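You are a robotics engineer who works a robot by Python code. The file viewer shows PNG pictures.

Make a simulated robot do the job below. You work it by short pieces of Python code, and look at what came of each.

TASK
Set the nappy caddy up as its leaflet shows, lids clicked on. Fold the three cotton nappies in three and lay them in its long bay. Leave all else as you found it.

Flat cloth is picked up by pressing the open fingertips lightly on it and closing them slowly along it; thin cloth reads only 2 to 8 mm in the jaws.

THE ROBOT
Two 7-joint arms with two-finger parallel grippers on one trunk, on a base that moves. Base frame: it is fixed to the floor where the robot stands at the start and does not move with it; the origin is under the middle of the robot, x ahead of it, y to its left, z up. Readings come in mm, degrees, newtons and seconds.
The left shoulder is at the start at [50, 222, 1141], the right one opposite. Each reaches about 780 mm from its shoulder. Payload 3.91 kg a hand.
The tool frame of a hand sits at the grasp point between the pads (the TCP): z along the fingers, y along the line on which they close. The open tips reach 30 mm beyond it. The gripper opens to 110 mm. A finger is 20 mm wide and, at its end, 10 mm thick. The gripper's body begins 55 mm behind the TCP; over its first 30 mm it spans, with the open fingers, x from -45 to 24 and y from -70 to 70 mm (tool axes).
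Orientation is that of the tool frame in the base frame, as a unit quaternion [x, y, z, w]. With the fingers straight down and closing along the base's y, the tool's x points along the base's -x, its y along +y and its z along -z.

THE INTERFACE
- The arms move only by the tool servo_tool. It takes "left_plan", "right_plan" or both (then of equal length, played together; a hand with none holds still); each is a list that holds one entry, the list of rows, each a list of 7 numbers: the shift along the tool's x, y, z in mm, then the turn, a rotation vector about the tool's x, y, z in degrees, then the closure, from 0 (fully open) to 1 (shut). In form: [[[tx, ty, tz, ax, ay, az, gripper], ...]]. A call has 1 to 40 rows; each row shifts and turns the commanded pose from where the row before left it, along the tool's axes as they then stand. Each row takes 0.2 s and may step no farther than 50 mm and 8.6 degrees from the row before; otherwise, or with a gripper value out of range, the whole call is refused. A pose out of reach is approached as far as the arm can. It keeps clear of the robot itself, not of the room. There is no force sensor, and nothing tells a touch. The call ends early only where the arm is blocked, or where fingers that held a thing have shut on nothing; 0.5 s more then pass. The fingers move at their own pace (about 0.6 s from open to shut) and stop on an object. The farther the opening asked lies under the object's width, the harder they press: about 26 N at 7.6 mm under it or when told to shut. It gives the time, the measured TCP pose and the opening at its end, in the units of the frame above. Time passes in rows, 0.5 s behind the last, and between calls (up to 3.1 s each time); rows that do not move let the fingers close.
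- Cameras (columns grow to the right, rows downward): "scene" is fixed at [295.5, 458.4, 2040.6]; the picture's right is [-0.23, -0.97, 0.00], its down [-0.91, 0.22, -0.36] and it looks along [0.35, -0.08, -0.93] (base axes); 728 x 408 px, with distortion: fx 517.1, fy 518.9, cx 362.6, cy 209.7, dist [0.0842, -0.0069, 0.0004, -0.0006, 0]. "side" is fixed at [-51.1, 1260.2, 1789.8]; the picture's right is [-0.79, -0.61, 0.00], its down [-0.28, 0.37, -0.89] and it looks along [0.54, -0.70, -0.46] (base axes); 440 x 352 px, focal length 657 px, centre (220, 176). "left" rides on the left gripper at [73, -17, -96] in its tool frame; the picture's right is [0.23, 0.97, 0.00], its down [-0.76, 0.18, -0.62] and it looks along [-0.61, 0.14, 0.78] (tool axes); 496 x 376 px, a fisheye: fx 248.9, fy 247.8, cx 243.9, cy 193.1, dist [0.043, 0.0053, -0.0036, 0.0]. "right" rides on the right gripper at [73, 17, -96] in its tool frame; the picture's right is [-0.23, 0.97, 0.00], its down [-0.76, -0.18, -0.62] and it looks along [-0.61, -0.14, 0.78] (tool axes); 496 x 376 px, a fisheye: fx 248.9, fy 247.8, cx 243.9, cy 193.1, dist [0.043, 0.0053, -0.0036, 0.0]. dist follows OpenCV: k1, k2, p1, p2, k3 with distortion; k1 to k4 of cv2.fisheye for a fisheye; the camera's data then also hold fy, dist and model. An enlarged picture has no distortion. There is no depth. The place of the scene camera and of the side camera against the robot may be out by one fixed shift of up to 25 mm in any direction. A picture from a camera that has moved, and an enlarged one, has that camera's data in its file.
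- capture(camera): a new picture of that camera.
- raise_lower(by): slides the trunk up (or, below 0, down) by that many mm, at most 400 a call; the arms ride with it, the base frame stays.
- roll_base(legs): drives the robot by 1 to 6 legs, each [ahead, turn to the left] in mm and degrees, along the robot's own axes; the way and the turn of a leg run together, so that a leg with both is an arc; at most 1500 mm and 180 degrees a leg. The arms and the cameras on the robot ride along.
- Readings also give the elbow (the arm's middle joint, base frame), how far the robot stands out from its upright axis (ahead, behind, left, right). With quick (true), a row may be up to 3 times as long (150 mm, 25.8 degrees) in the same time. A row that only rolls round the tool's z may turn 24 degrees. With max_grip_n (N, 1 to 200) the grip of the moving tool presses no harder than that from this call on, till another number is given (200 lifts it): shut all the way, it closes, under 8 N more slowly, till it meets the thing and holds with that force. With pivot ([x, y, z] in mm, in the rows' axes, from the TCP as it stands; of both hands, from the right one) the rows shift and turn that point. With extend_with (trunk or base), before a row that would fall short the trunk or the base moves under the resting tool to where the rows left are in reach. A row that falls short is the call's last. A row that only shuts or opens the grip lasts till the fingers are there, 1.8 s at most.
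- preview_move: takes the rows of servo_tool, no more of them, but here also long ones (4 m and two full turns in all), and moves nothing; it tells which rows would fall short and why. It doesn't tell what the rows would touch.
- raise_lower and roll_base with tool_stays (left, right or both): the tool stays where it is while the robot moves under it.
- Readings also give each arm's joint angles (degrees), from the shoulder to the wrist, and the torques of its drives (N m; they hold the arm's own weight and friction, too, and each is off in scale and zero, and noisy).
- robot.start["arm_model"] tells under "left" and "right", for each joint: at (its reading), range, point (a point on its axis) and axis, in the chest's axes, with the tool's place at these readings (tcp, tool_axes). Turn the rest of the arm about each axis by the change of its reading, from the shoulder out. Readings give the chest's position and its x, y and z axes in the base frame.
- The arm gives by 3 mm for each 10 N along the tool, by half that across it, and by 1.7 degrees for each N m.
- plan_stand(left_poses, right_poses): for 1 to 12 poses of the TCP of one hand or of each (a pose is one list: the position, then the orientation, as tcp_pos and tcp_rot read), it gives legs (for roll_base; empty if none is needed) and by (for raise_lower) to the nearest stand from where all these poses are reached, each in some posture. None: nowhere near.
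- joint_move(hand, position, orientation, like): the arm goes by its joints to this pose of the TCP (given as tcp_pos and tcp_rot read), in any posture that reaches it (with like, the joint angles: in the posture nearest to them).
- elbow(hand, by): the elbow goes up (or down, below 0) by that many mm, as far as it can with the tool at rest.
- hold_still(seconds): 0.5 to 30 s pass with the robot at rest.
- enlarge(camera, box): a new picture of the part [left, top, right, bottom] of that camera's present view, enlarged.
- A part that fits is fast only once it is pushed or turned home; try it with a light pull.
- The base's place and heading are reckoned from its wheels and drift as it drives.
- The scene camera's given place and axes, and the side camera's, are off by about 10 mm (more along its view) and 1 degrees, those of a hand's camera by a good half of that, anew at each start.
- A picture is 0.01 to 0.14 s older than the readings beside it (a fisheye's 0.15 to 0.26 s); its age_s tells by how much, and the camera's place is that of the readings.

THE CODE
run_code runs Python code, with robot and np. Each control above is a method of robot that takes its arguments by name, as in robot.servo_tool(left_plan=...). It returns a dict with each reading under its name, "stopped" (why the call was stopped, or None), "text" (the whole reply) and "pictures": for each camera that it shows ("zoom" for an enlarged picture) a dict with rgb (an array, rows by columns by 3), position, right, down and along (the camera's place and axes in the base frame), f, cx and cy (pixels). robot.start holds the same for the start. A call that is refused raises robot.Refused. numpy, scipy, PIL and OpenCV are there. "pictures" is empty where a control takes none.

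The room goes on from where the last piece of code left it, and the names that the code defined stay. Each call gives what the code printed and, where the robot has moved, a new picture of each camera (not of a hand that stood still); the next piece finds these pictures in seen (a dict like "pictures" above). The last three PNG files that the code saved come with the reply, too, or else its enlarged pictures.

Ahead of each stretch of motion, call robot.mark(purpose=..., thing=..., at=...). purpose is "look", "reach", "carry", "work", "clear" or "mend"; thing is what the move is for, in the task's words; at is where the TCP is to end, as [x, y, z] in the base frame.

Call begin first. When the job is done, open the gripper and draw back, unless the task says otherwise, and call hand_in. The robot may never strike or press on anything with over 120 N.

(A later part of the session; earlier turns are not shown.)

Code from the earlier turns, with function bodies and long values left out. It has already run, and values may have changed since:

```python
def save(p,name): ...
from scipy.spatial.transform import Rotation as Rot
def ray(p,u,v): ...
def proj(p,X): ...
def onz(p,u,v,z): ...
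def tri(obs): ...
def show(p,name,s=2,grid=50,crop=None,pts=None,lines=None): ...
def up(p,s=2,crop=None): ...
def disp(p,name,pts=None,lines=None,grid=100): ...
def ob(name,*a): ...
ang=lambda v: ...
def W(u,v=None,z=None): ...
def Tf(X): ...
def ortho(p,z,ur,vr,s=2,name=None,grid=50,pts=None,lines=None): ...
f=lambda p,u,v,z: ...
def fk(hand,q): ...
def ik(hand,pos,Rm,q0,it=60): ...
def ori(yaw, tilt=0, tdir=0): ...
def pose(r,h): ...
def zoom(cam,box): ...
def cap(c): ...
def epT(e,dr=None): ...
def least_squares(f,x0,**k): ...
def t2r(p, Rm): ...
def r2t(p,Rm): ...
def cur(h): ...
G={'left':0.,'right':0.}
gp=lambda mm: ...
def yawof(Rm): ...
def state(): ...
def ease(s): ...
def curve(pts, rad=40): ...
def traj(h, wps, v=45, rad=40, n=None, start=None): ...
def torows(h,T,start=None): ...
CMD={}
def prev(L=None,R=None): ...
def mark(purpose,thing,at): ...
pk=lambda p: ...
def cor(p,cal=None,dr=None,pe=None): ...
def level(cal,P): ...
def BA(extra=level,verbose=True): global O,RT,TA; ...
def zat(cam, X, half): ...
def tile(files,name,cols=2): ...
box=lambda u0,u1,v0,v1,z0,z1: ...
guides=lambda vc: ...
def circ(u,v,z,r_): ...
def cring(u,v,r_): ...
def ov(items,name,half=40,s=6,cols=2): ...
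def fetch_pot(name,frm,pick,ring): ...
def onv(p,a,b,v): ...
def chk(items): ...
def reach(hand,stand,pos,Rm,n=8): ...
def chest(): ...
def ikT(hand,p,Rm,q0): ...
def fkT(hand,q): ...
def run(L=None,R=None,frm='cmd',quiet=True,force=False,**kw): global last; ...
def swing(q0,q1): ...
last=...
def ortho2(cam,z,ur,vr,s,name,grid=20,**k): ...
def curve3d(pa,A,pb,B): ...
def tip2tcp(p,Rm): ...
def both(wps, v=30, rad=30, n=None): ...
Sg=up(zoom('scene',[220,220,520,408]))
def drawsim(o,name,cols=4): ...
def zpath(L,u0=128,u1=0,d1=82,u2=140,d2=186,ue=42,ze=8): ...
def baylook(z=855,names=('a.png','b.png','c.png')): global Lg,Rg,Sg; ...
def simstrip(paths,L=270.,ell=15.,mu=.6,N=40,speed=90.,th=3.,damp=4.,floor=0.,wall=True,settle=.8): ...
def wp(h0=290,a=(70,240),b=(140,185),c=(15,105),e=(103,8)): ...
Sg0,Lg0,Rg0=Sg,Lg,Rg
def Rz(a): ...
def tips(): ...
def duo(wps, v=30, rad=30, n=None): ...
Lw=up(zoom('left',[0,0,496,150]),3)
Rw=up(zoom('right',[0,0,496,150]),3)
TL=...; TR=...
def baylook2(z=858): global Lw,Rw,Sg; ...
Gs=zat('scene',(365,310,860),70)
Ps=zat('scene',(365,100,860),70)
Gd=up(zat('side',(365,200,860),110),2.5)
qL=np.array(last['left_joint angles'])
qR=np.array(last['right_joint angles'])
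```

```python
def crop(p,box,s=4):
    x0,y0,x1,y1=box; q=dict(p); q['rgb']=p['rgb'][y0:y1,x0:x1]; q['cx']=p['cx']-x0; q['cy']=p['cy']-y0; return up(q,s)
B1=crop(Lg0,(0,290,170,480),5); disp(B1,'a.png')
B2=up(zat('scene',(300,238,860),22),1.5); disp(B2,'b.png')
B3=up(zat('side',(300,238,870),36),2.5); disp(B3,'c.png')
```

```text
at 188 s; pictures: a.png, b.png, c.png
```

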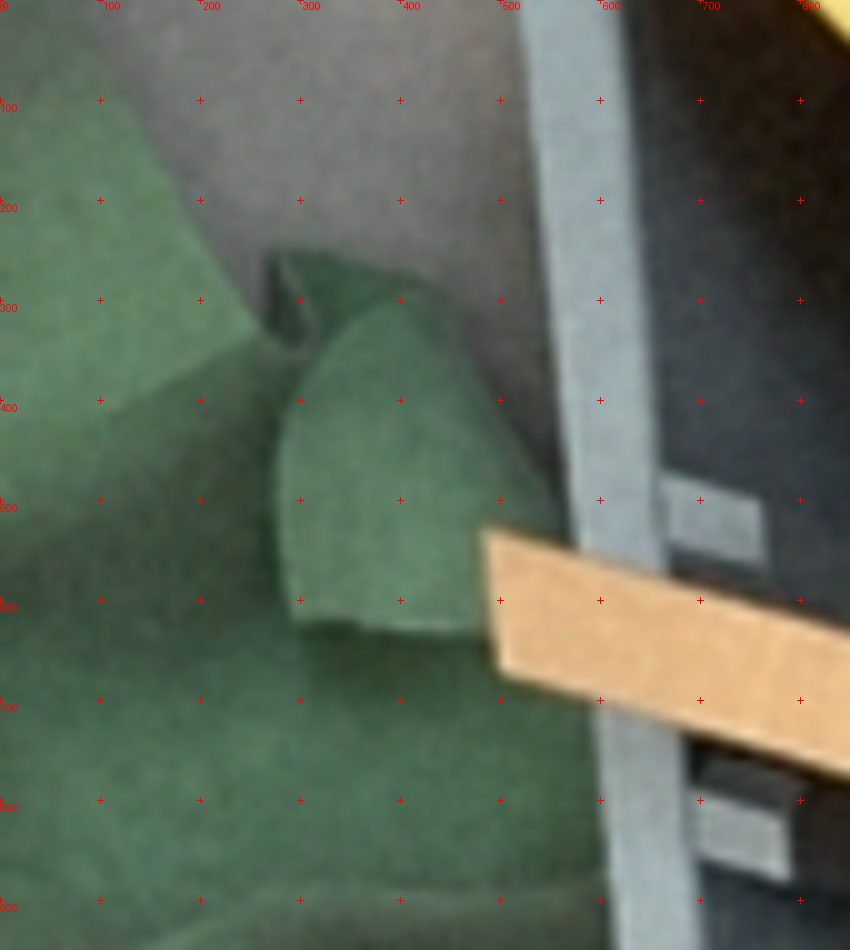

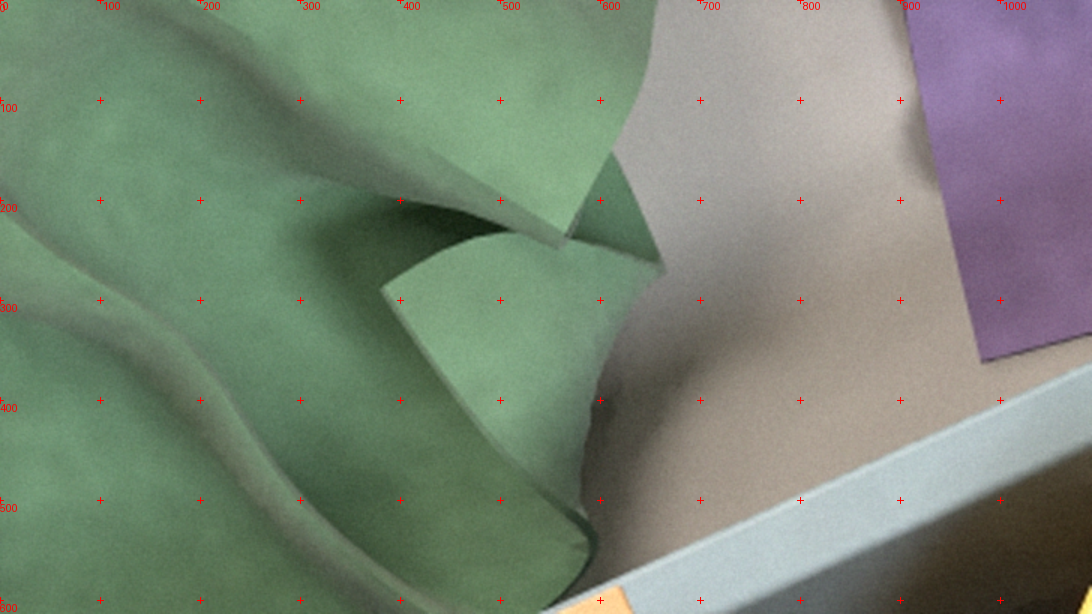

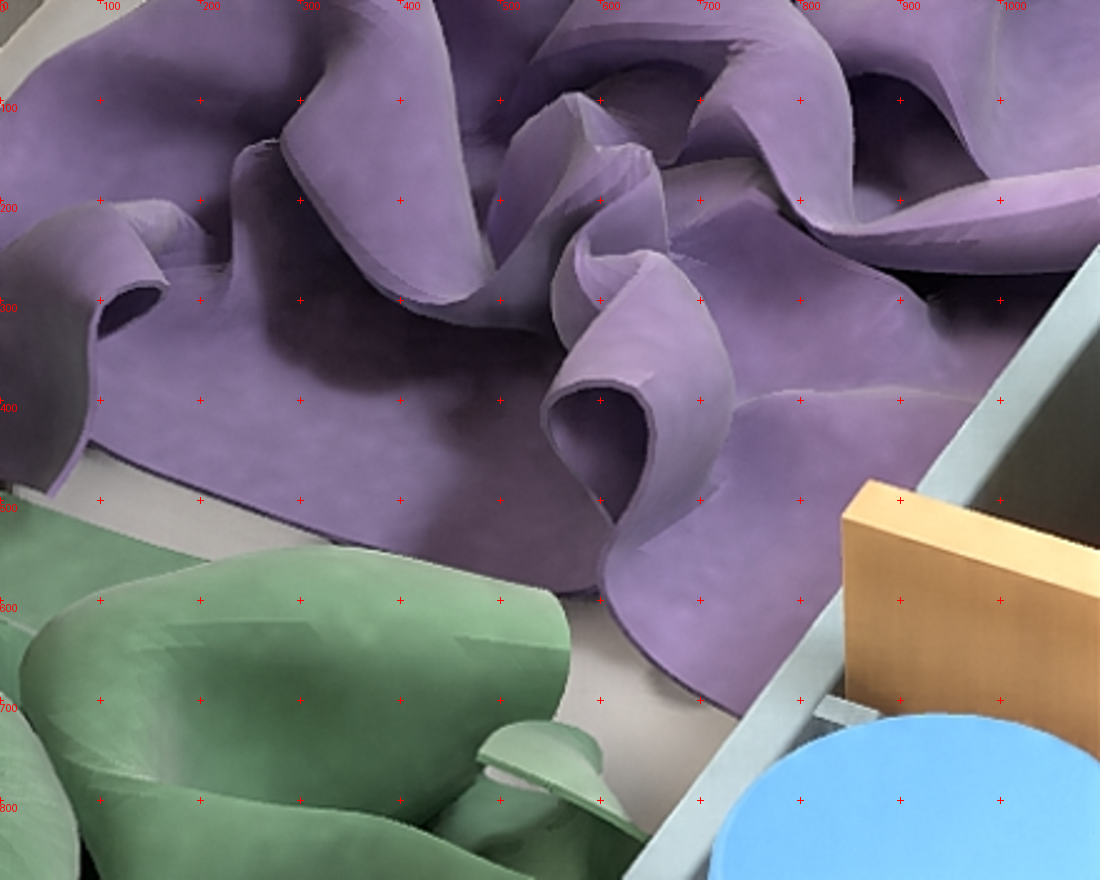

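```python
def T3(*obs):
    X,e=tri([(cor(p),x,y) for p,x,y in obs]); return np.round(Tf(X),1),e
print('tip',T3((B1,293,622),(B2,382,289),(B3,478,760)),T3((B1,293,622),(B2,382,289)))
print('right-edge foot',T3((B1,268,248),(B2,665,268)))
for X,e in curve3d(B1,[(285,560),(278,480),(295,390),(335,335),(395,295),(440,290)],B2,[(382,289),(430,258),(480,237),(520,232),(570,240),(620,255),(665,268)]): print('right edge',np.round(X),e)
for X,e in curve3d(B3,[(520,772),(560,790),(600,813),(640,838)],B2,[(382,289),(430,360),(480,430),(530,480),(580,515),(597,545)]): print('near edge',np.round(X),e)
print('pleat tip',T3((B1,255,325),(B2,565,243)),T3((B3,550,592),(B2,565,243)))
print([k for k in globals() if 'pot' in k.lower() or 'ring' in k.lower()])
St=zoom('scene',[270,215,430,320]); ortho(St,945,(150,300),(20,380),3.5,'a.png',grid=20)
```

```text
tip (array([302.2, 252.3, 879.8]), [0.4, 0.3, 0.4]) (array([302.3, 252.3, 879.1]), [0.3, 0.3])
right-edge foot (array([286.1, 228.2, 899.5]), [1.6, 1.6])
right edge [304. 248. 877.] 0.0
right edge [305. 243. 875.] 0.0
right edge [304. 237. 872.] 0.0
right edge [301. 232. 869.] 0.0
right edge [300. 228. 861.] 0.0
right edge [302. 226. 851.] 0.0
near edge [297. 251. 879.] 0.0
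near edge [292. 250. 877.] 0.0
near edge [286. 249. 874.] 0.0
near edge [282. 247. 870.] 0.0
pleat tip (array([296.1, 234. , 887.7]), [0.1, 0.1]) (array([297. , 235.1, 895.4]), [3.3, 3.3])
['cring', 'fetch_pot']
at 188 s; pictures: a.png
```

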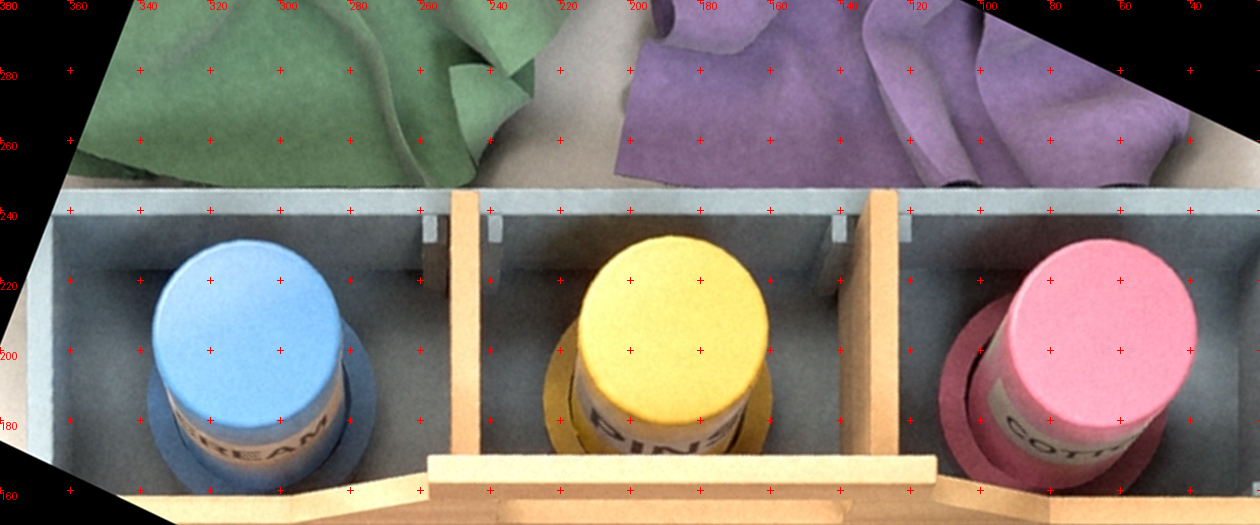

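```python
print(robot.start['text'][:1500])
A1=up(zat('scene',(295,385,850),26),1.5); disp(A1,'a.png')
ortho(Lg0,0,(-500,200),(-100,900),1.2,'b.png',grid=100)
ortho(Rg0,0,(-500,200),(-200,800),1.2,'c.png',grid=100)
```

```text
time: 0.0
left_tcp_pos: [297.9, 272.0, 1086.5]
left_tcp_rot: [0.0, 1.0, 0.0, 0.0]
left_finger_gap: 110.2
left_joint angles: [-8.2, 121.3, 27.8, 129.3, -55.1, 83.3, -132.8]
left_joint torques: [5.21, 6.42, 4.16, -3.03, 0.03, 0.03, -0.03]
left_elbow: [91.0, 472.0, 1299.0]
right_tcp_pos: [459.6, -54.0, 1065.3]
right_tcp_rot: [0.0, 1.0, 0.0, 0.0]
right_finger_gap: 110.2
right_joint angles: [104.9, 20.3, -89.1, 85.4, -76.4, 97.1, -113.9]
right_joint torques: [13.66, -1.33, 5.88, -4.15, -0.04, 0.11, 0.05]
right_elbow: [326.0, -307.0, 1215.0]
trunk travel left (down, up): [-383.0, 100.0]
robot x, y, heading: [-1.1, 1.1, -0.1]
stands out: [500.0, 290.0, 540.0, 370.0]
chest position: [-0.0, -0.0, 1140.8]
chest axes: [[1.0, 0.0, 0.0], [0.0, 1.0, 0.0], [0.0, 0.0, 1.0]]
at 188 s; pictures: a.png, b.png, c.png
```

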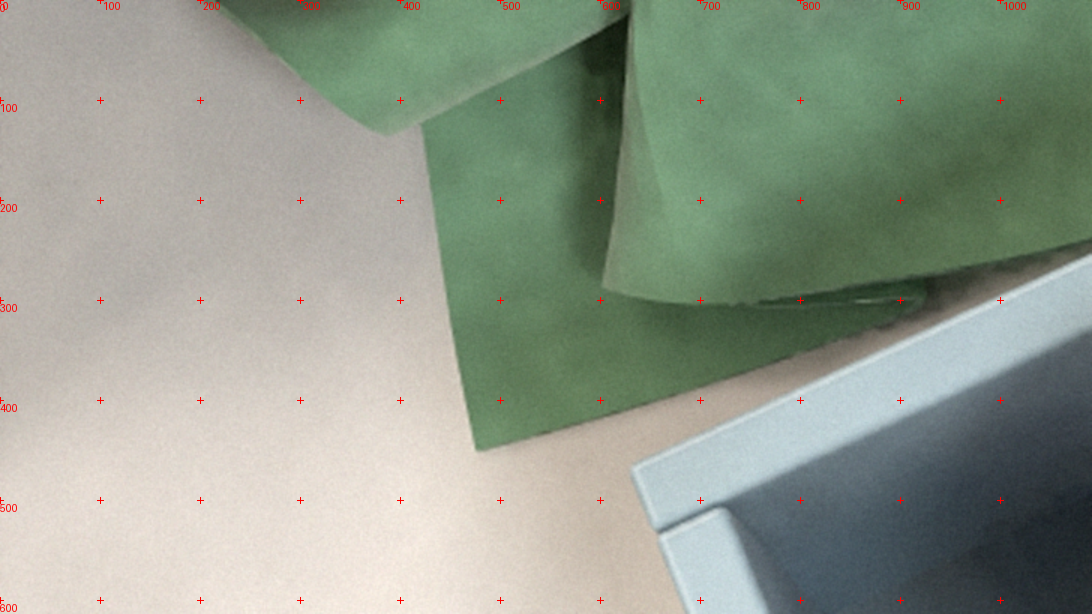

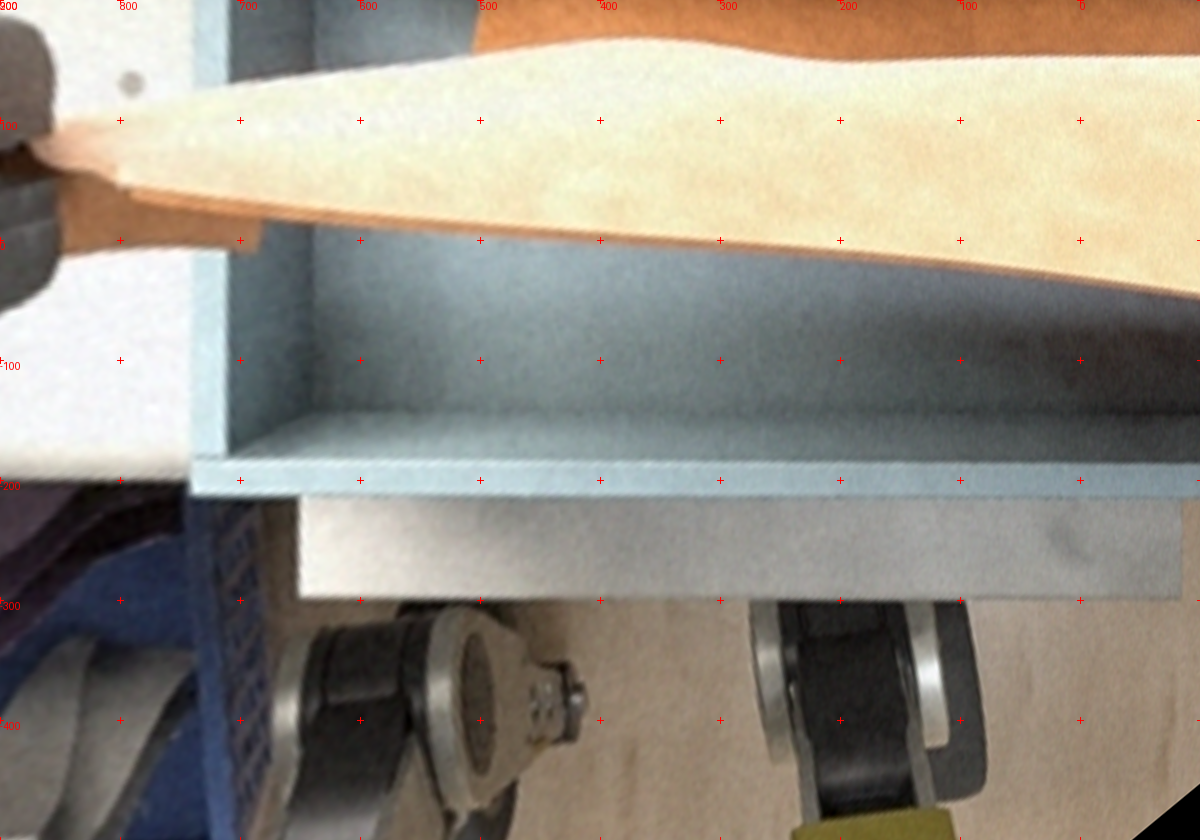

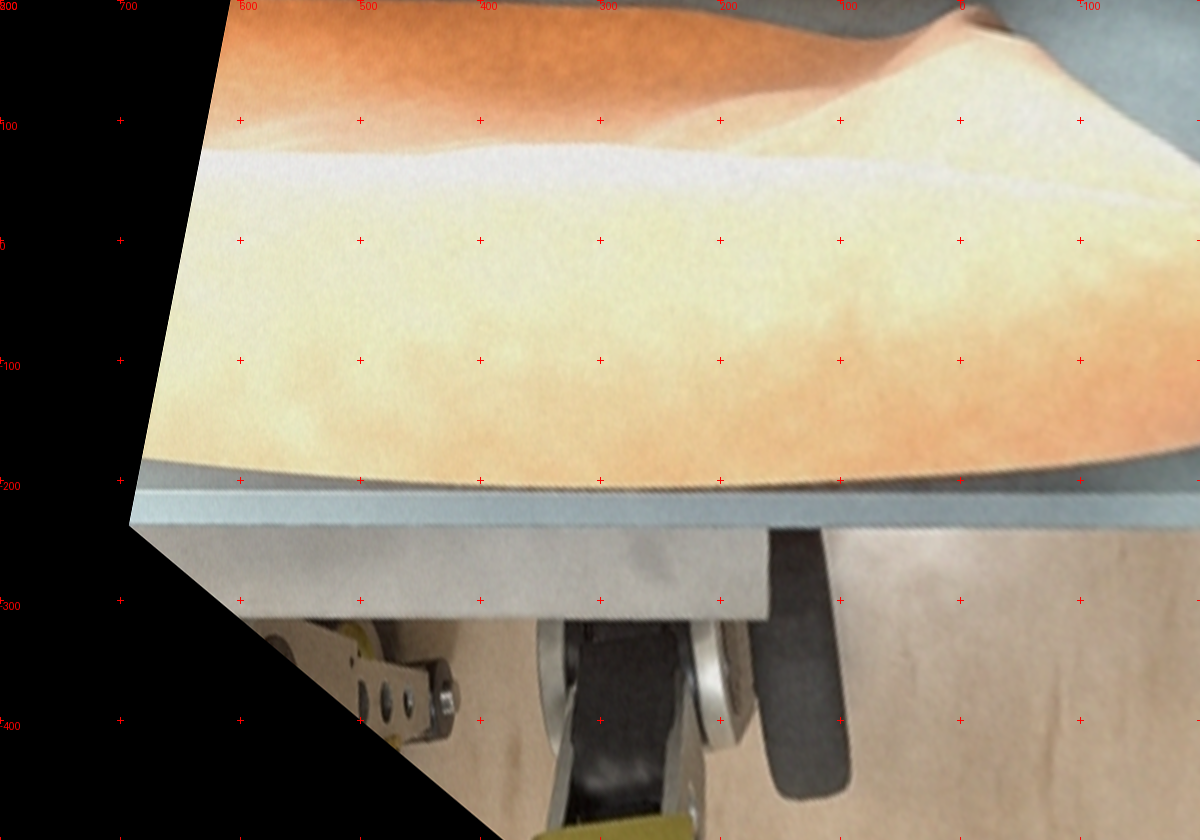

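```python
mark('work','orange cotton nappy: lay the top edge on the first fold',(44,204,899))
TL,TR=duo([(44,204,852+12,274,10,0,0,90,-90)],n=3)
run(L=TL,R=TR)
mark('clear','orange cotton nappy',(55,350,985))
def hold(h,gaps):
    p,Rm=r2t(*CMD[h]); return [(p,Rm,gp(g)) for g in gaps]
TL=hold('left',[12,18]); TR=hold('right',[12,22])
pl,Rl=TL[-1][:2]; pr,Rr_=TR[-1][:2]
TL+=traj('left',[(pl+[0,0,35],None,18),((55,350,985),ori(88,3),18)],v=30,start=(pl,Rl,gp(18)))
TR+=traj('right',[(pr+[0,0,35],None,22),((60,80,1000),ori(-90,3),30)],v=30,start=(pr,Rr_,gp(22)))
run(L=TL,R=TR)
baylook2(862)
```

```text
left 3 rows; at [ 36.7 340.5 899.9] off [-2.3 -0.4  1.4] [-0.1, 0.1, -0.2] gap 2.2 q [88, 10, -107, 103, -96, 74, -3]
right 3 rows; at [ 49.5  67.4 898.7] off [0.5 0.3 0.2] [0.1, 0.1, 0.1] gap 1.8 q [91, 75, -114, 127, -104, 72, -28]
left 7 rows; at [ 53.  349.3 986.2] off [-2.  -0.7  1.2] [0.1, 0.3, -0.3] gap 18.4 q [96, 13, -99, 106, -89, 81, -7]
right 7 rows; at [  60.2   80.1 1000.3] off [0.2 0.1 0.3] [0.0, -0.2, 0.0] gap 28.8 q [102, 76, -103, 131, -92, 86, -28]
at 200 s; pictures: scene, right, left, side, a.png, b.png, c.png
```

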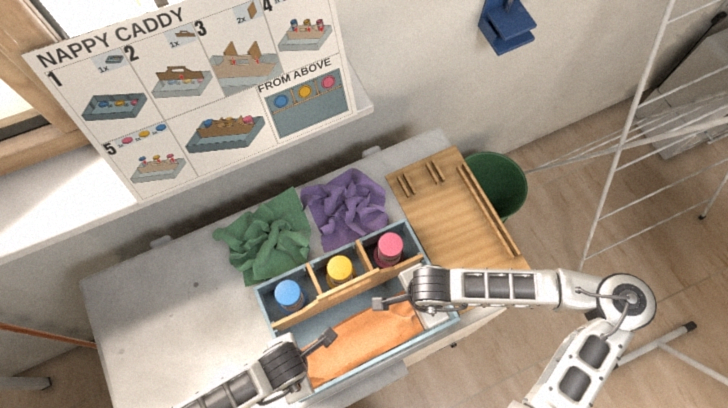

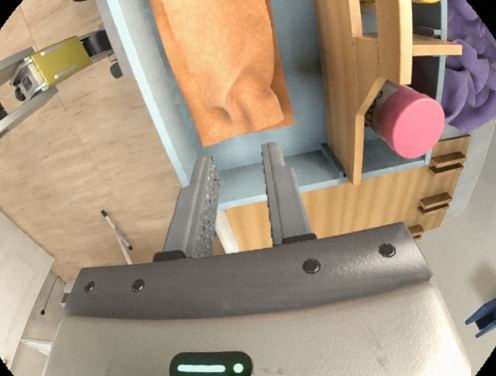

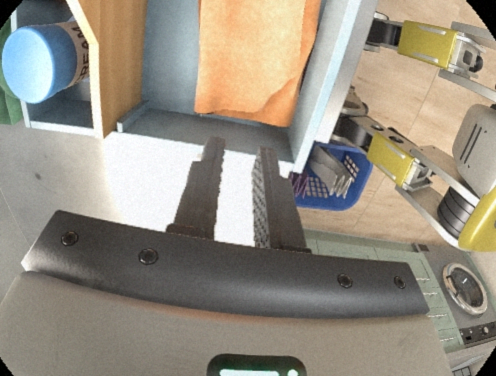

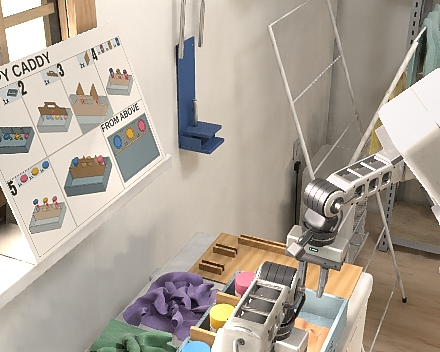

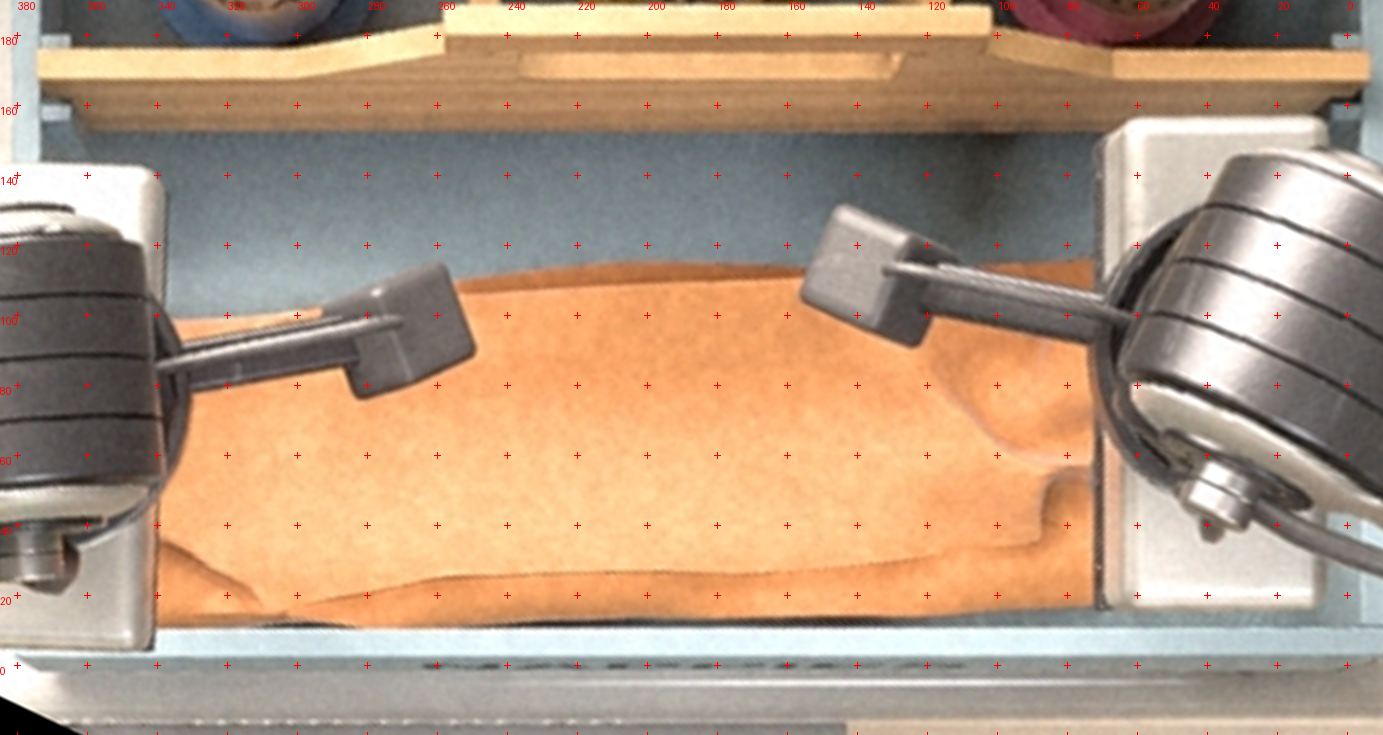

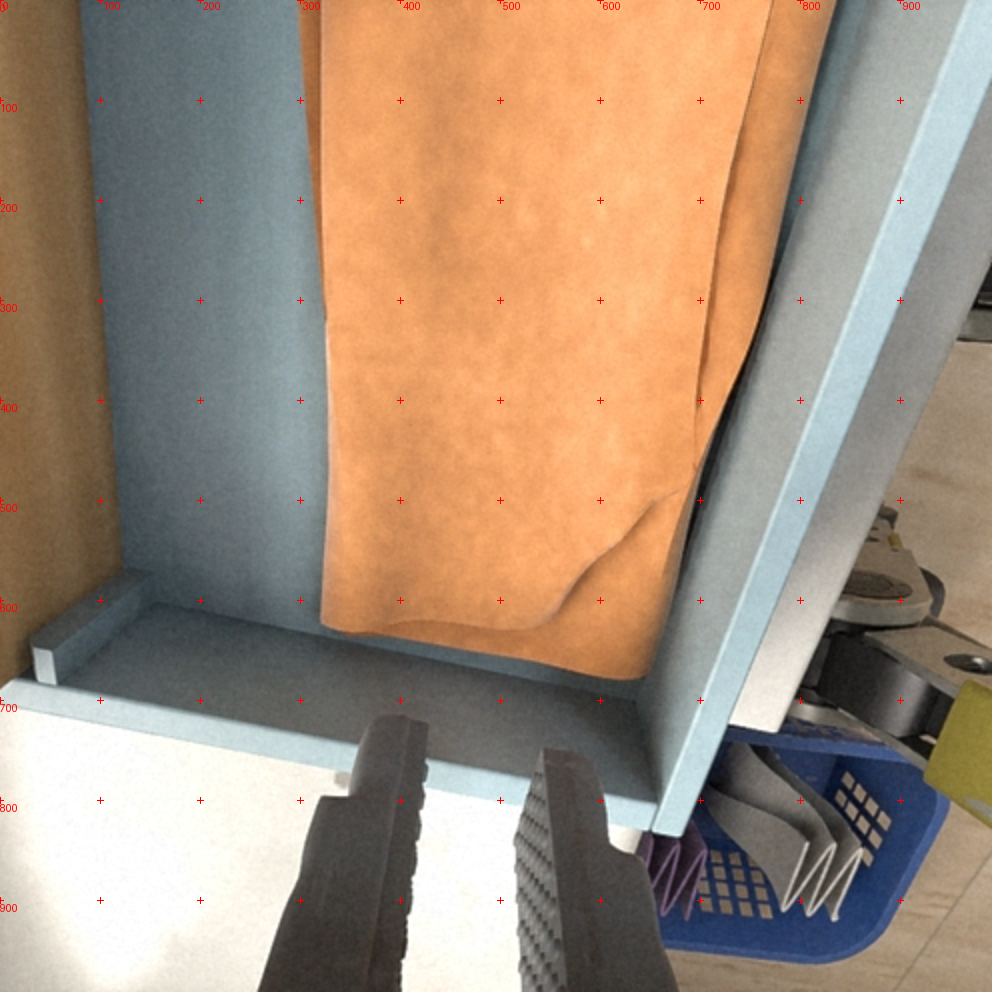

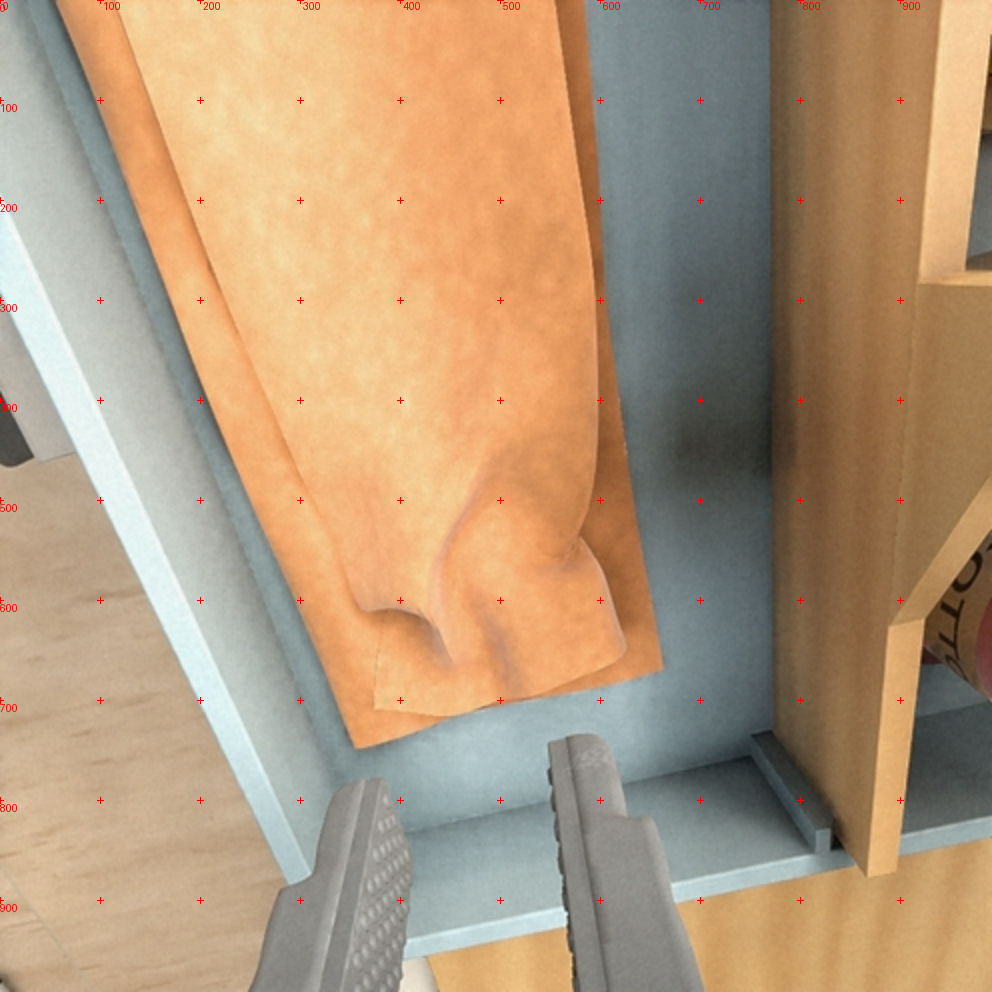

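```python
C1=up(zoom('left',[225,65,305,145]),2); disp(C1,'a.png')
ortho(Lw,860,(0,130),(250,385),7,'b.png',grid=10)
ortho(Rw,860,(0,130),(20,155),7,'c.png',grid=10)
```

```text
at 200 s; pictures: a.png, b.png, c.png
```

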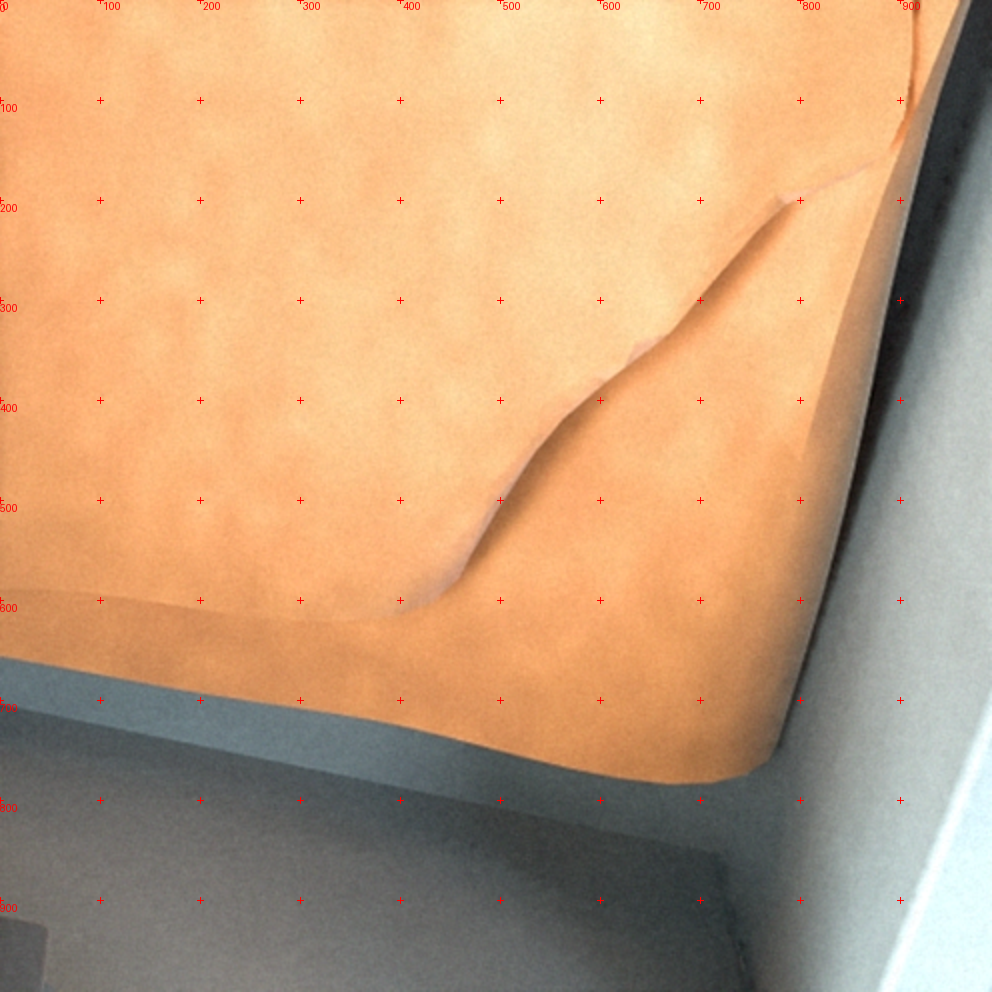

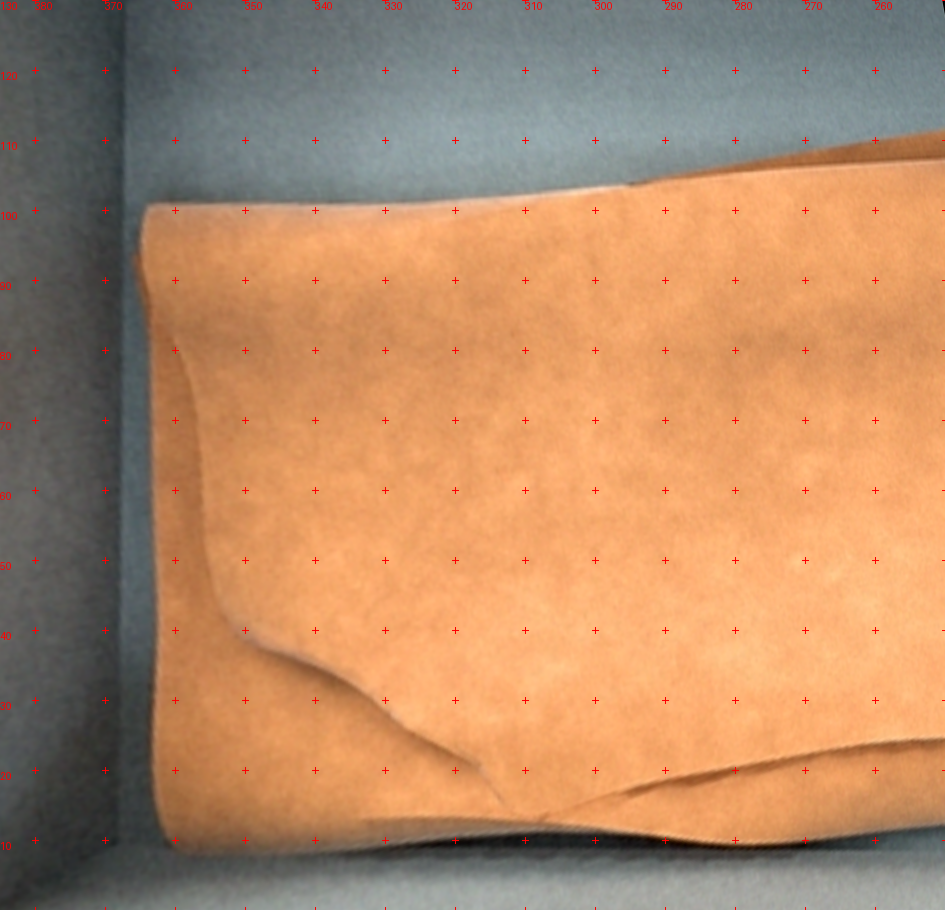

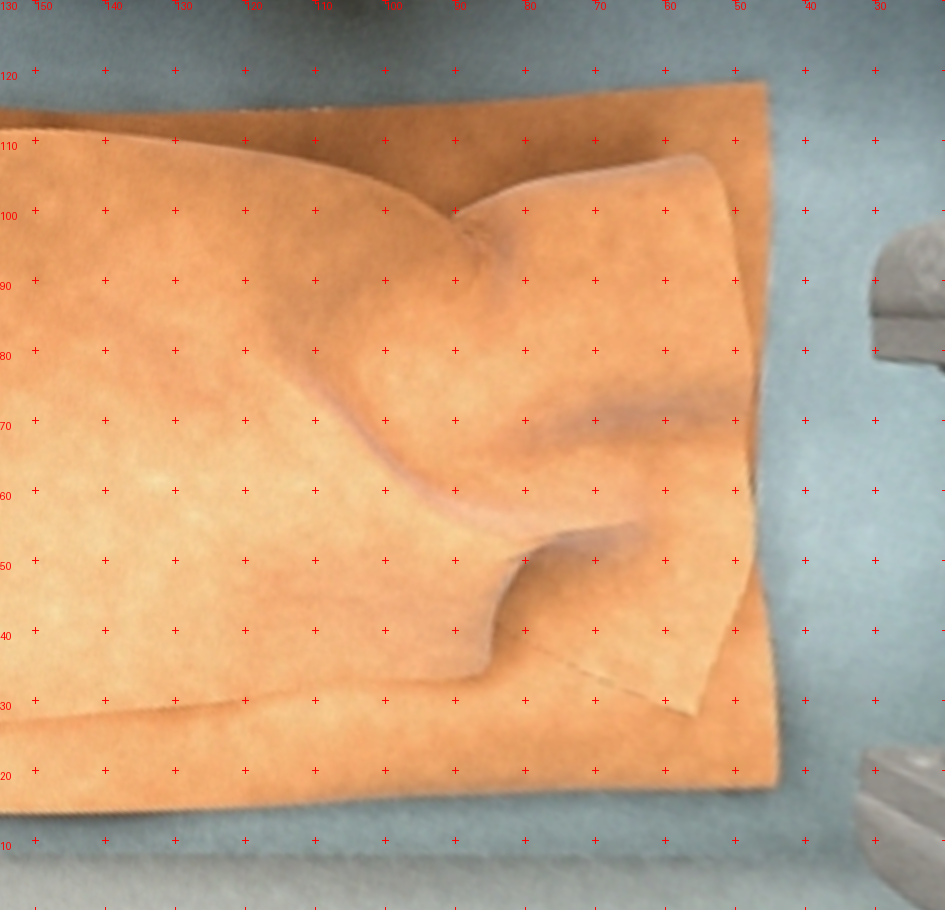

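```python
Ac=f(A1,477,451,848); print('A',Ac,f(A1,800,357,848),f(A1,422,125,848),'pleat',f(A1,603,289,860))
Rd=ori(70,16,-20)
mark('reach','green cotton nappy: near-left corner',tip2tcp((292,392,878),Rd))
def st(h): return (*r2t(*CMD[h]),G[h])
TL=traj('left',[((150,415,985),ori(78,10,-12),8),(tip2tcp((292,392,878),Rd),Rd,0)],v=40,rad=60,start=st('left'))
run(L=TL)
Lw=up(zoom('left',[150,40,340,200]),2); disp(Lw,'b.png'); ortho(Lw,848,(250,350),(340,440),8,'a.png',grid=10)
```

```text
A [283.5 397.8 848. ] [277.9 361.8 848. ] [320.6 390.3 848. ] pleat [290.7 377.4 860. ]
left 9 rows; at [281.3 393.6 911.2] off [-1.8 -1.6  0. ] [-0.1, 0.3, -0.4] gap 0.0 q [83, 4, -99, 52, -95, 64, -67]
at 202 s; pictures: scene, left, side, b.png, a.png
```

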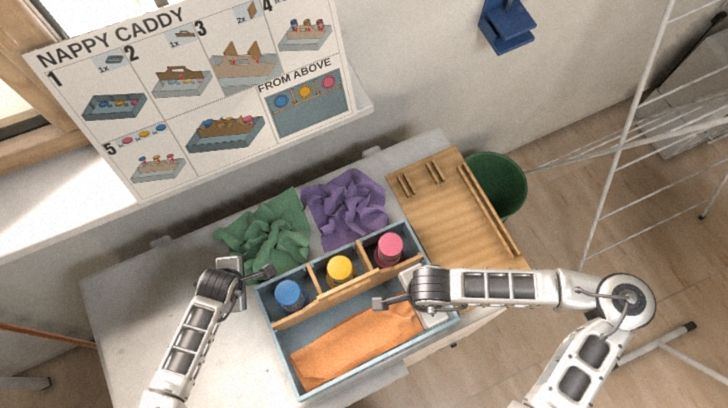

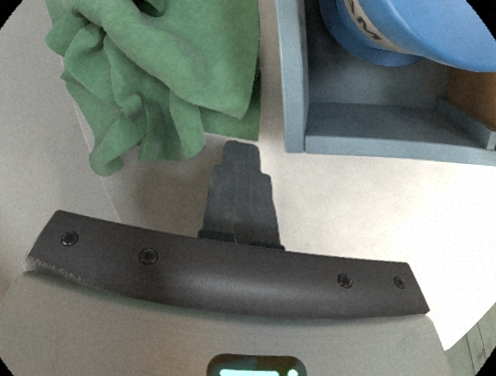

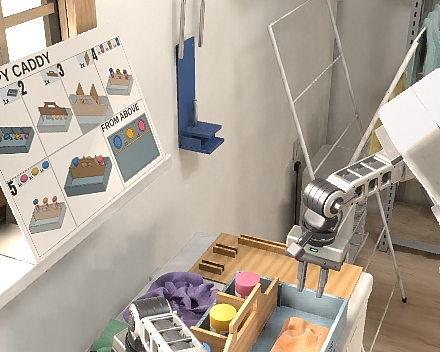

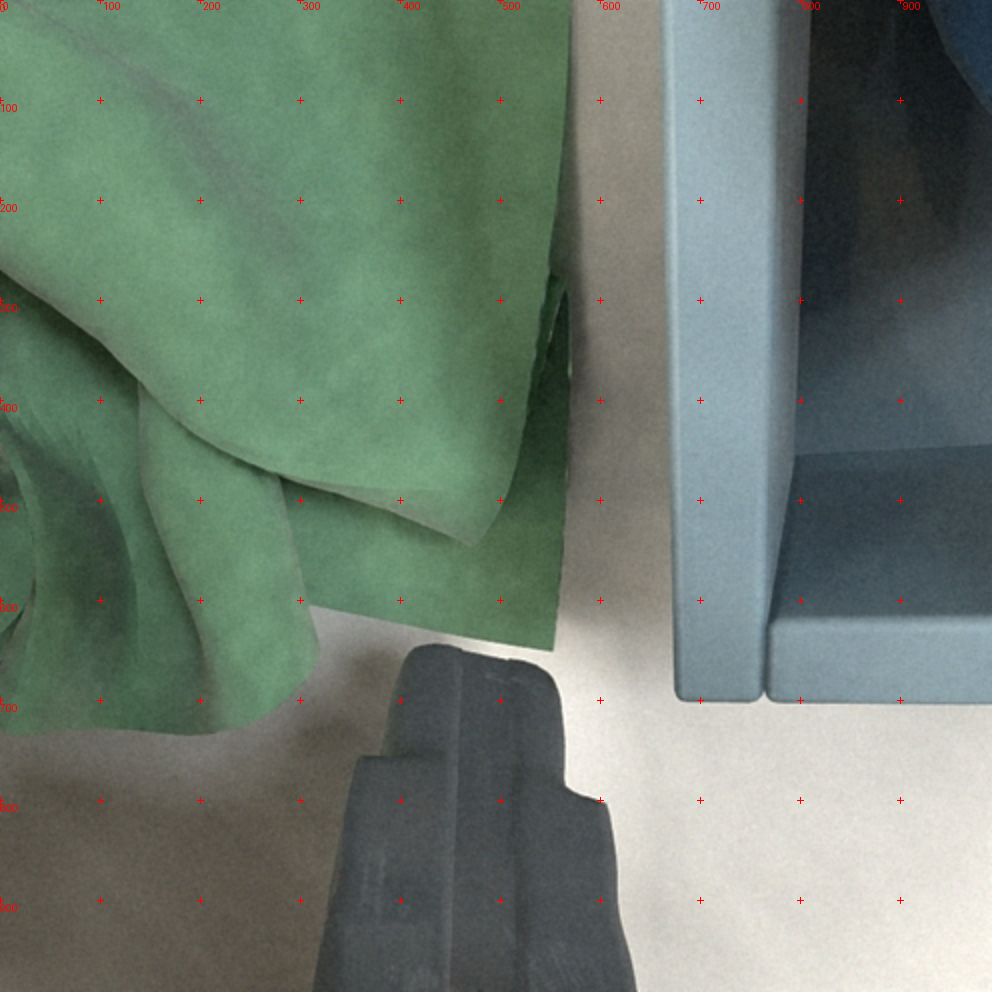

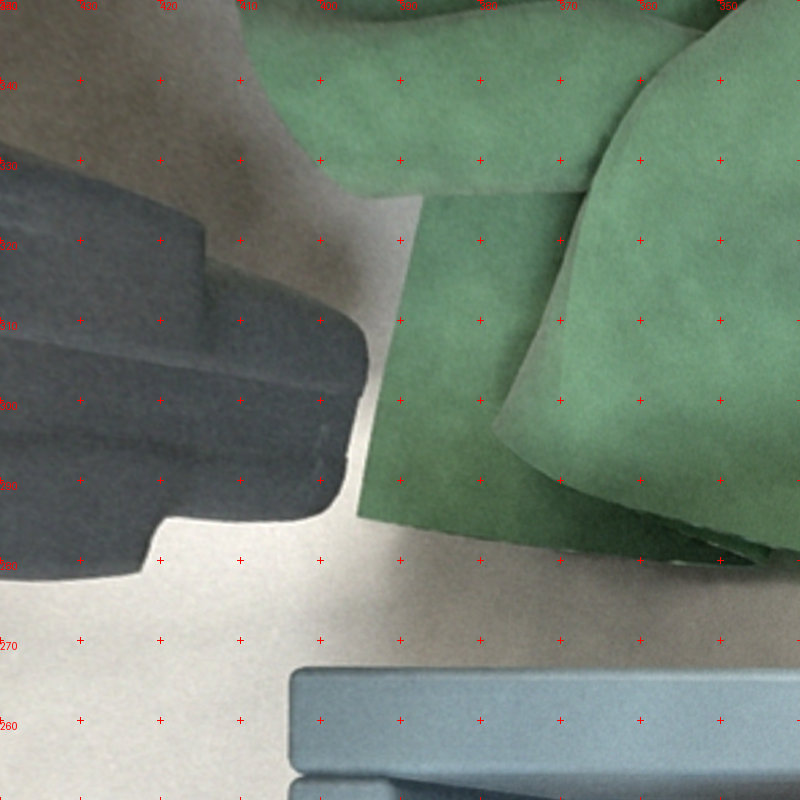

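```python
print(T3((Lw,473,545),(A1,603,289)),T3((Lw,553,651),(A1,477,451)))
def campos(h,tip,Rm): return tip2tcp(tip,Rm)+Rm@np.array([73,-17 if h=='left' else 17,-96.])
def body(tip,Rm):
    p=tip2tcp(tip,Rm); return np.round([p+Rm@np.array([x,y,-55.]) for x in(-45,24) for y in(-70,70)])
print(campos('left',(292,392,878),Rd),campos('left',(302,390,847.5),Rd)); print(body((302,390,847.5),Rd))
Re=ori(85,9,-12)
print(campos('left',(267,430,846.5),Re)); print(body((267,430,846.5),Re))
S1=up(zat('side',(240,340,960),60),2); disp(S1,'a.png')
S2=up(zat('scene',(240,350,960),45),1.5); disp(S2,'b.png')
```

```text
(array([296. , 378.9, 846.1]), [1.0, 1.0]) (array([287.3, 399.2, 837.9]), [0.8, 0.8])
[ 248.6  330.1 1008.1] [258.6 328.1 977.6]
[[357. 418. 953.]
 [231. 464. 914.]
 [334. 353. 953.]
 [207. 399. 914.]]
[257.3 360.1 979.4]
[[326. 472. 945.]
 [188. 484. 923.]
 [320. 403. 946.]
 [182. 415. 924.]]
at 202 s; pictures: a.png, b.png
```

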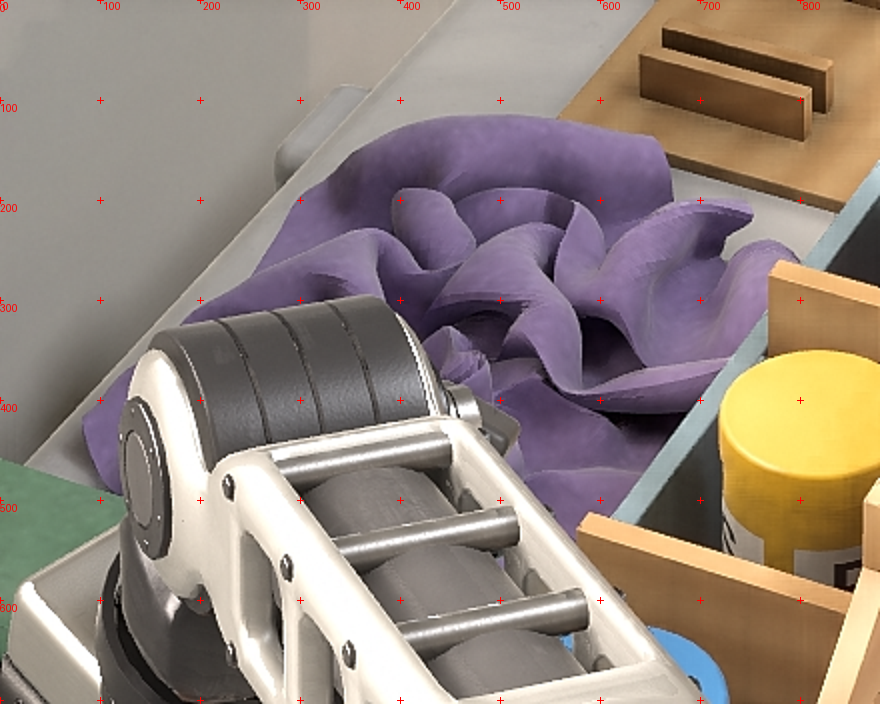

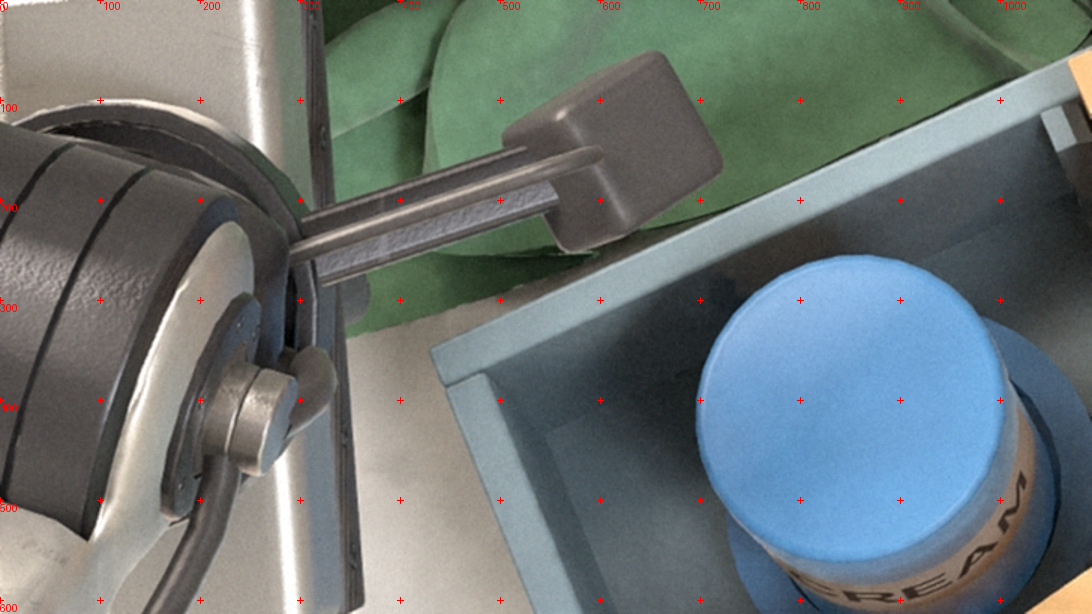

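```python
mark('work','green cotton nappy: slide its corner within reach',tip2tcp((265,430,846),Re))
TL=traj('left',[(tip2tcp((302,392,856),Rd),Rd,0),(tip2tcp((302,390,846.8),Rd),Rd,0)],v=[18,8],rad=4,start=st('left'))
TL+=[TL[-1]]
TL+=traj('left',[(tip2tcp((265,430,845.8),Re),Re,0)],v=14,start=TL[-1])
run(L=TL)
Lw=up(zoom('left',[130,0,360,200]),2); disp(Lw,'b.png'); ortho(Lw,848,(220,350),(340,470),7,'a.png',grid=10)
```

```text
left 12 rows; at [258.4 429.4 882. ] off [-1.3 -1.7  2.1] [-0.1, 0.2, -0.4] gap 0.0 q [81, 7, -100, 53, -94, 68, -54]
at 205 s; pictures: scene, left, side, b.png, a.png
```

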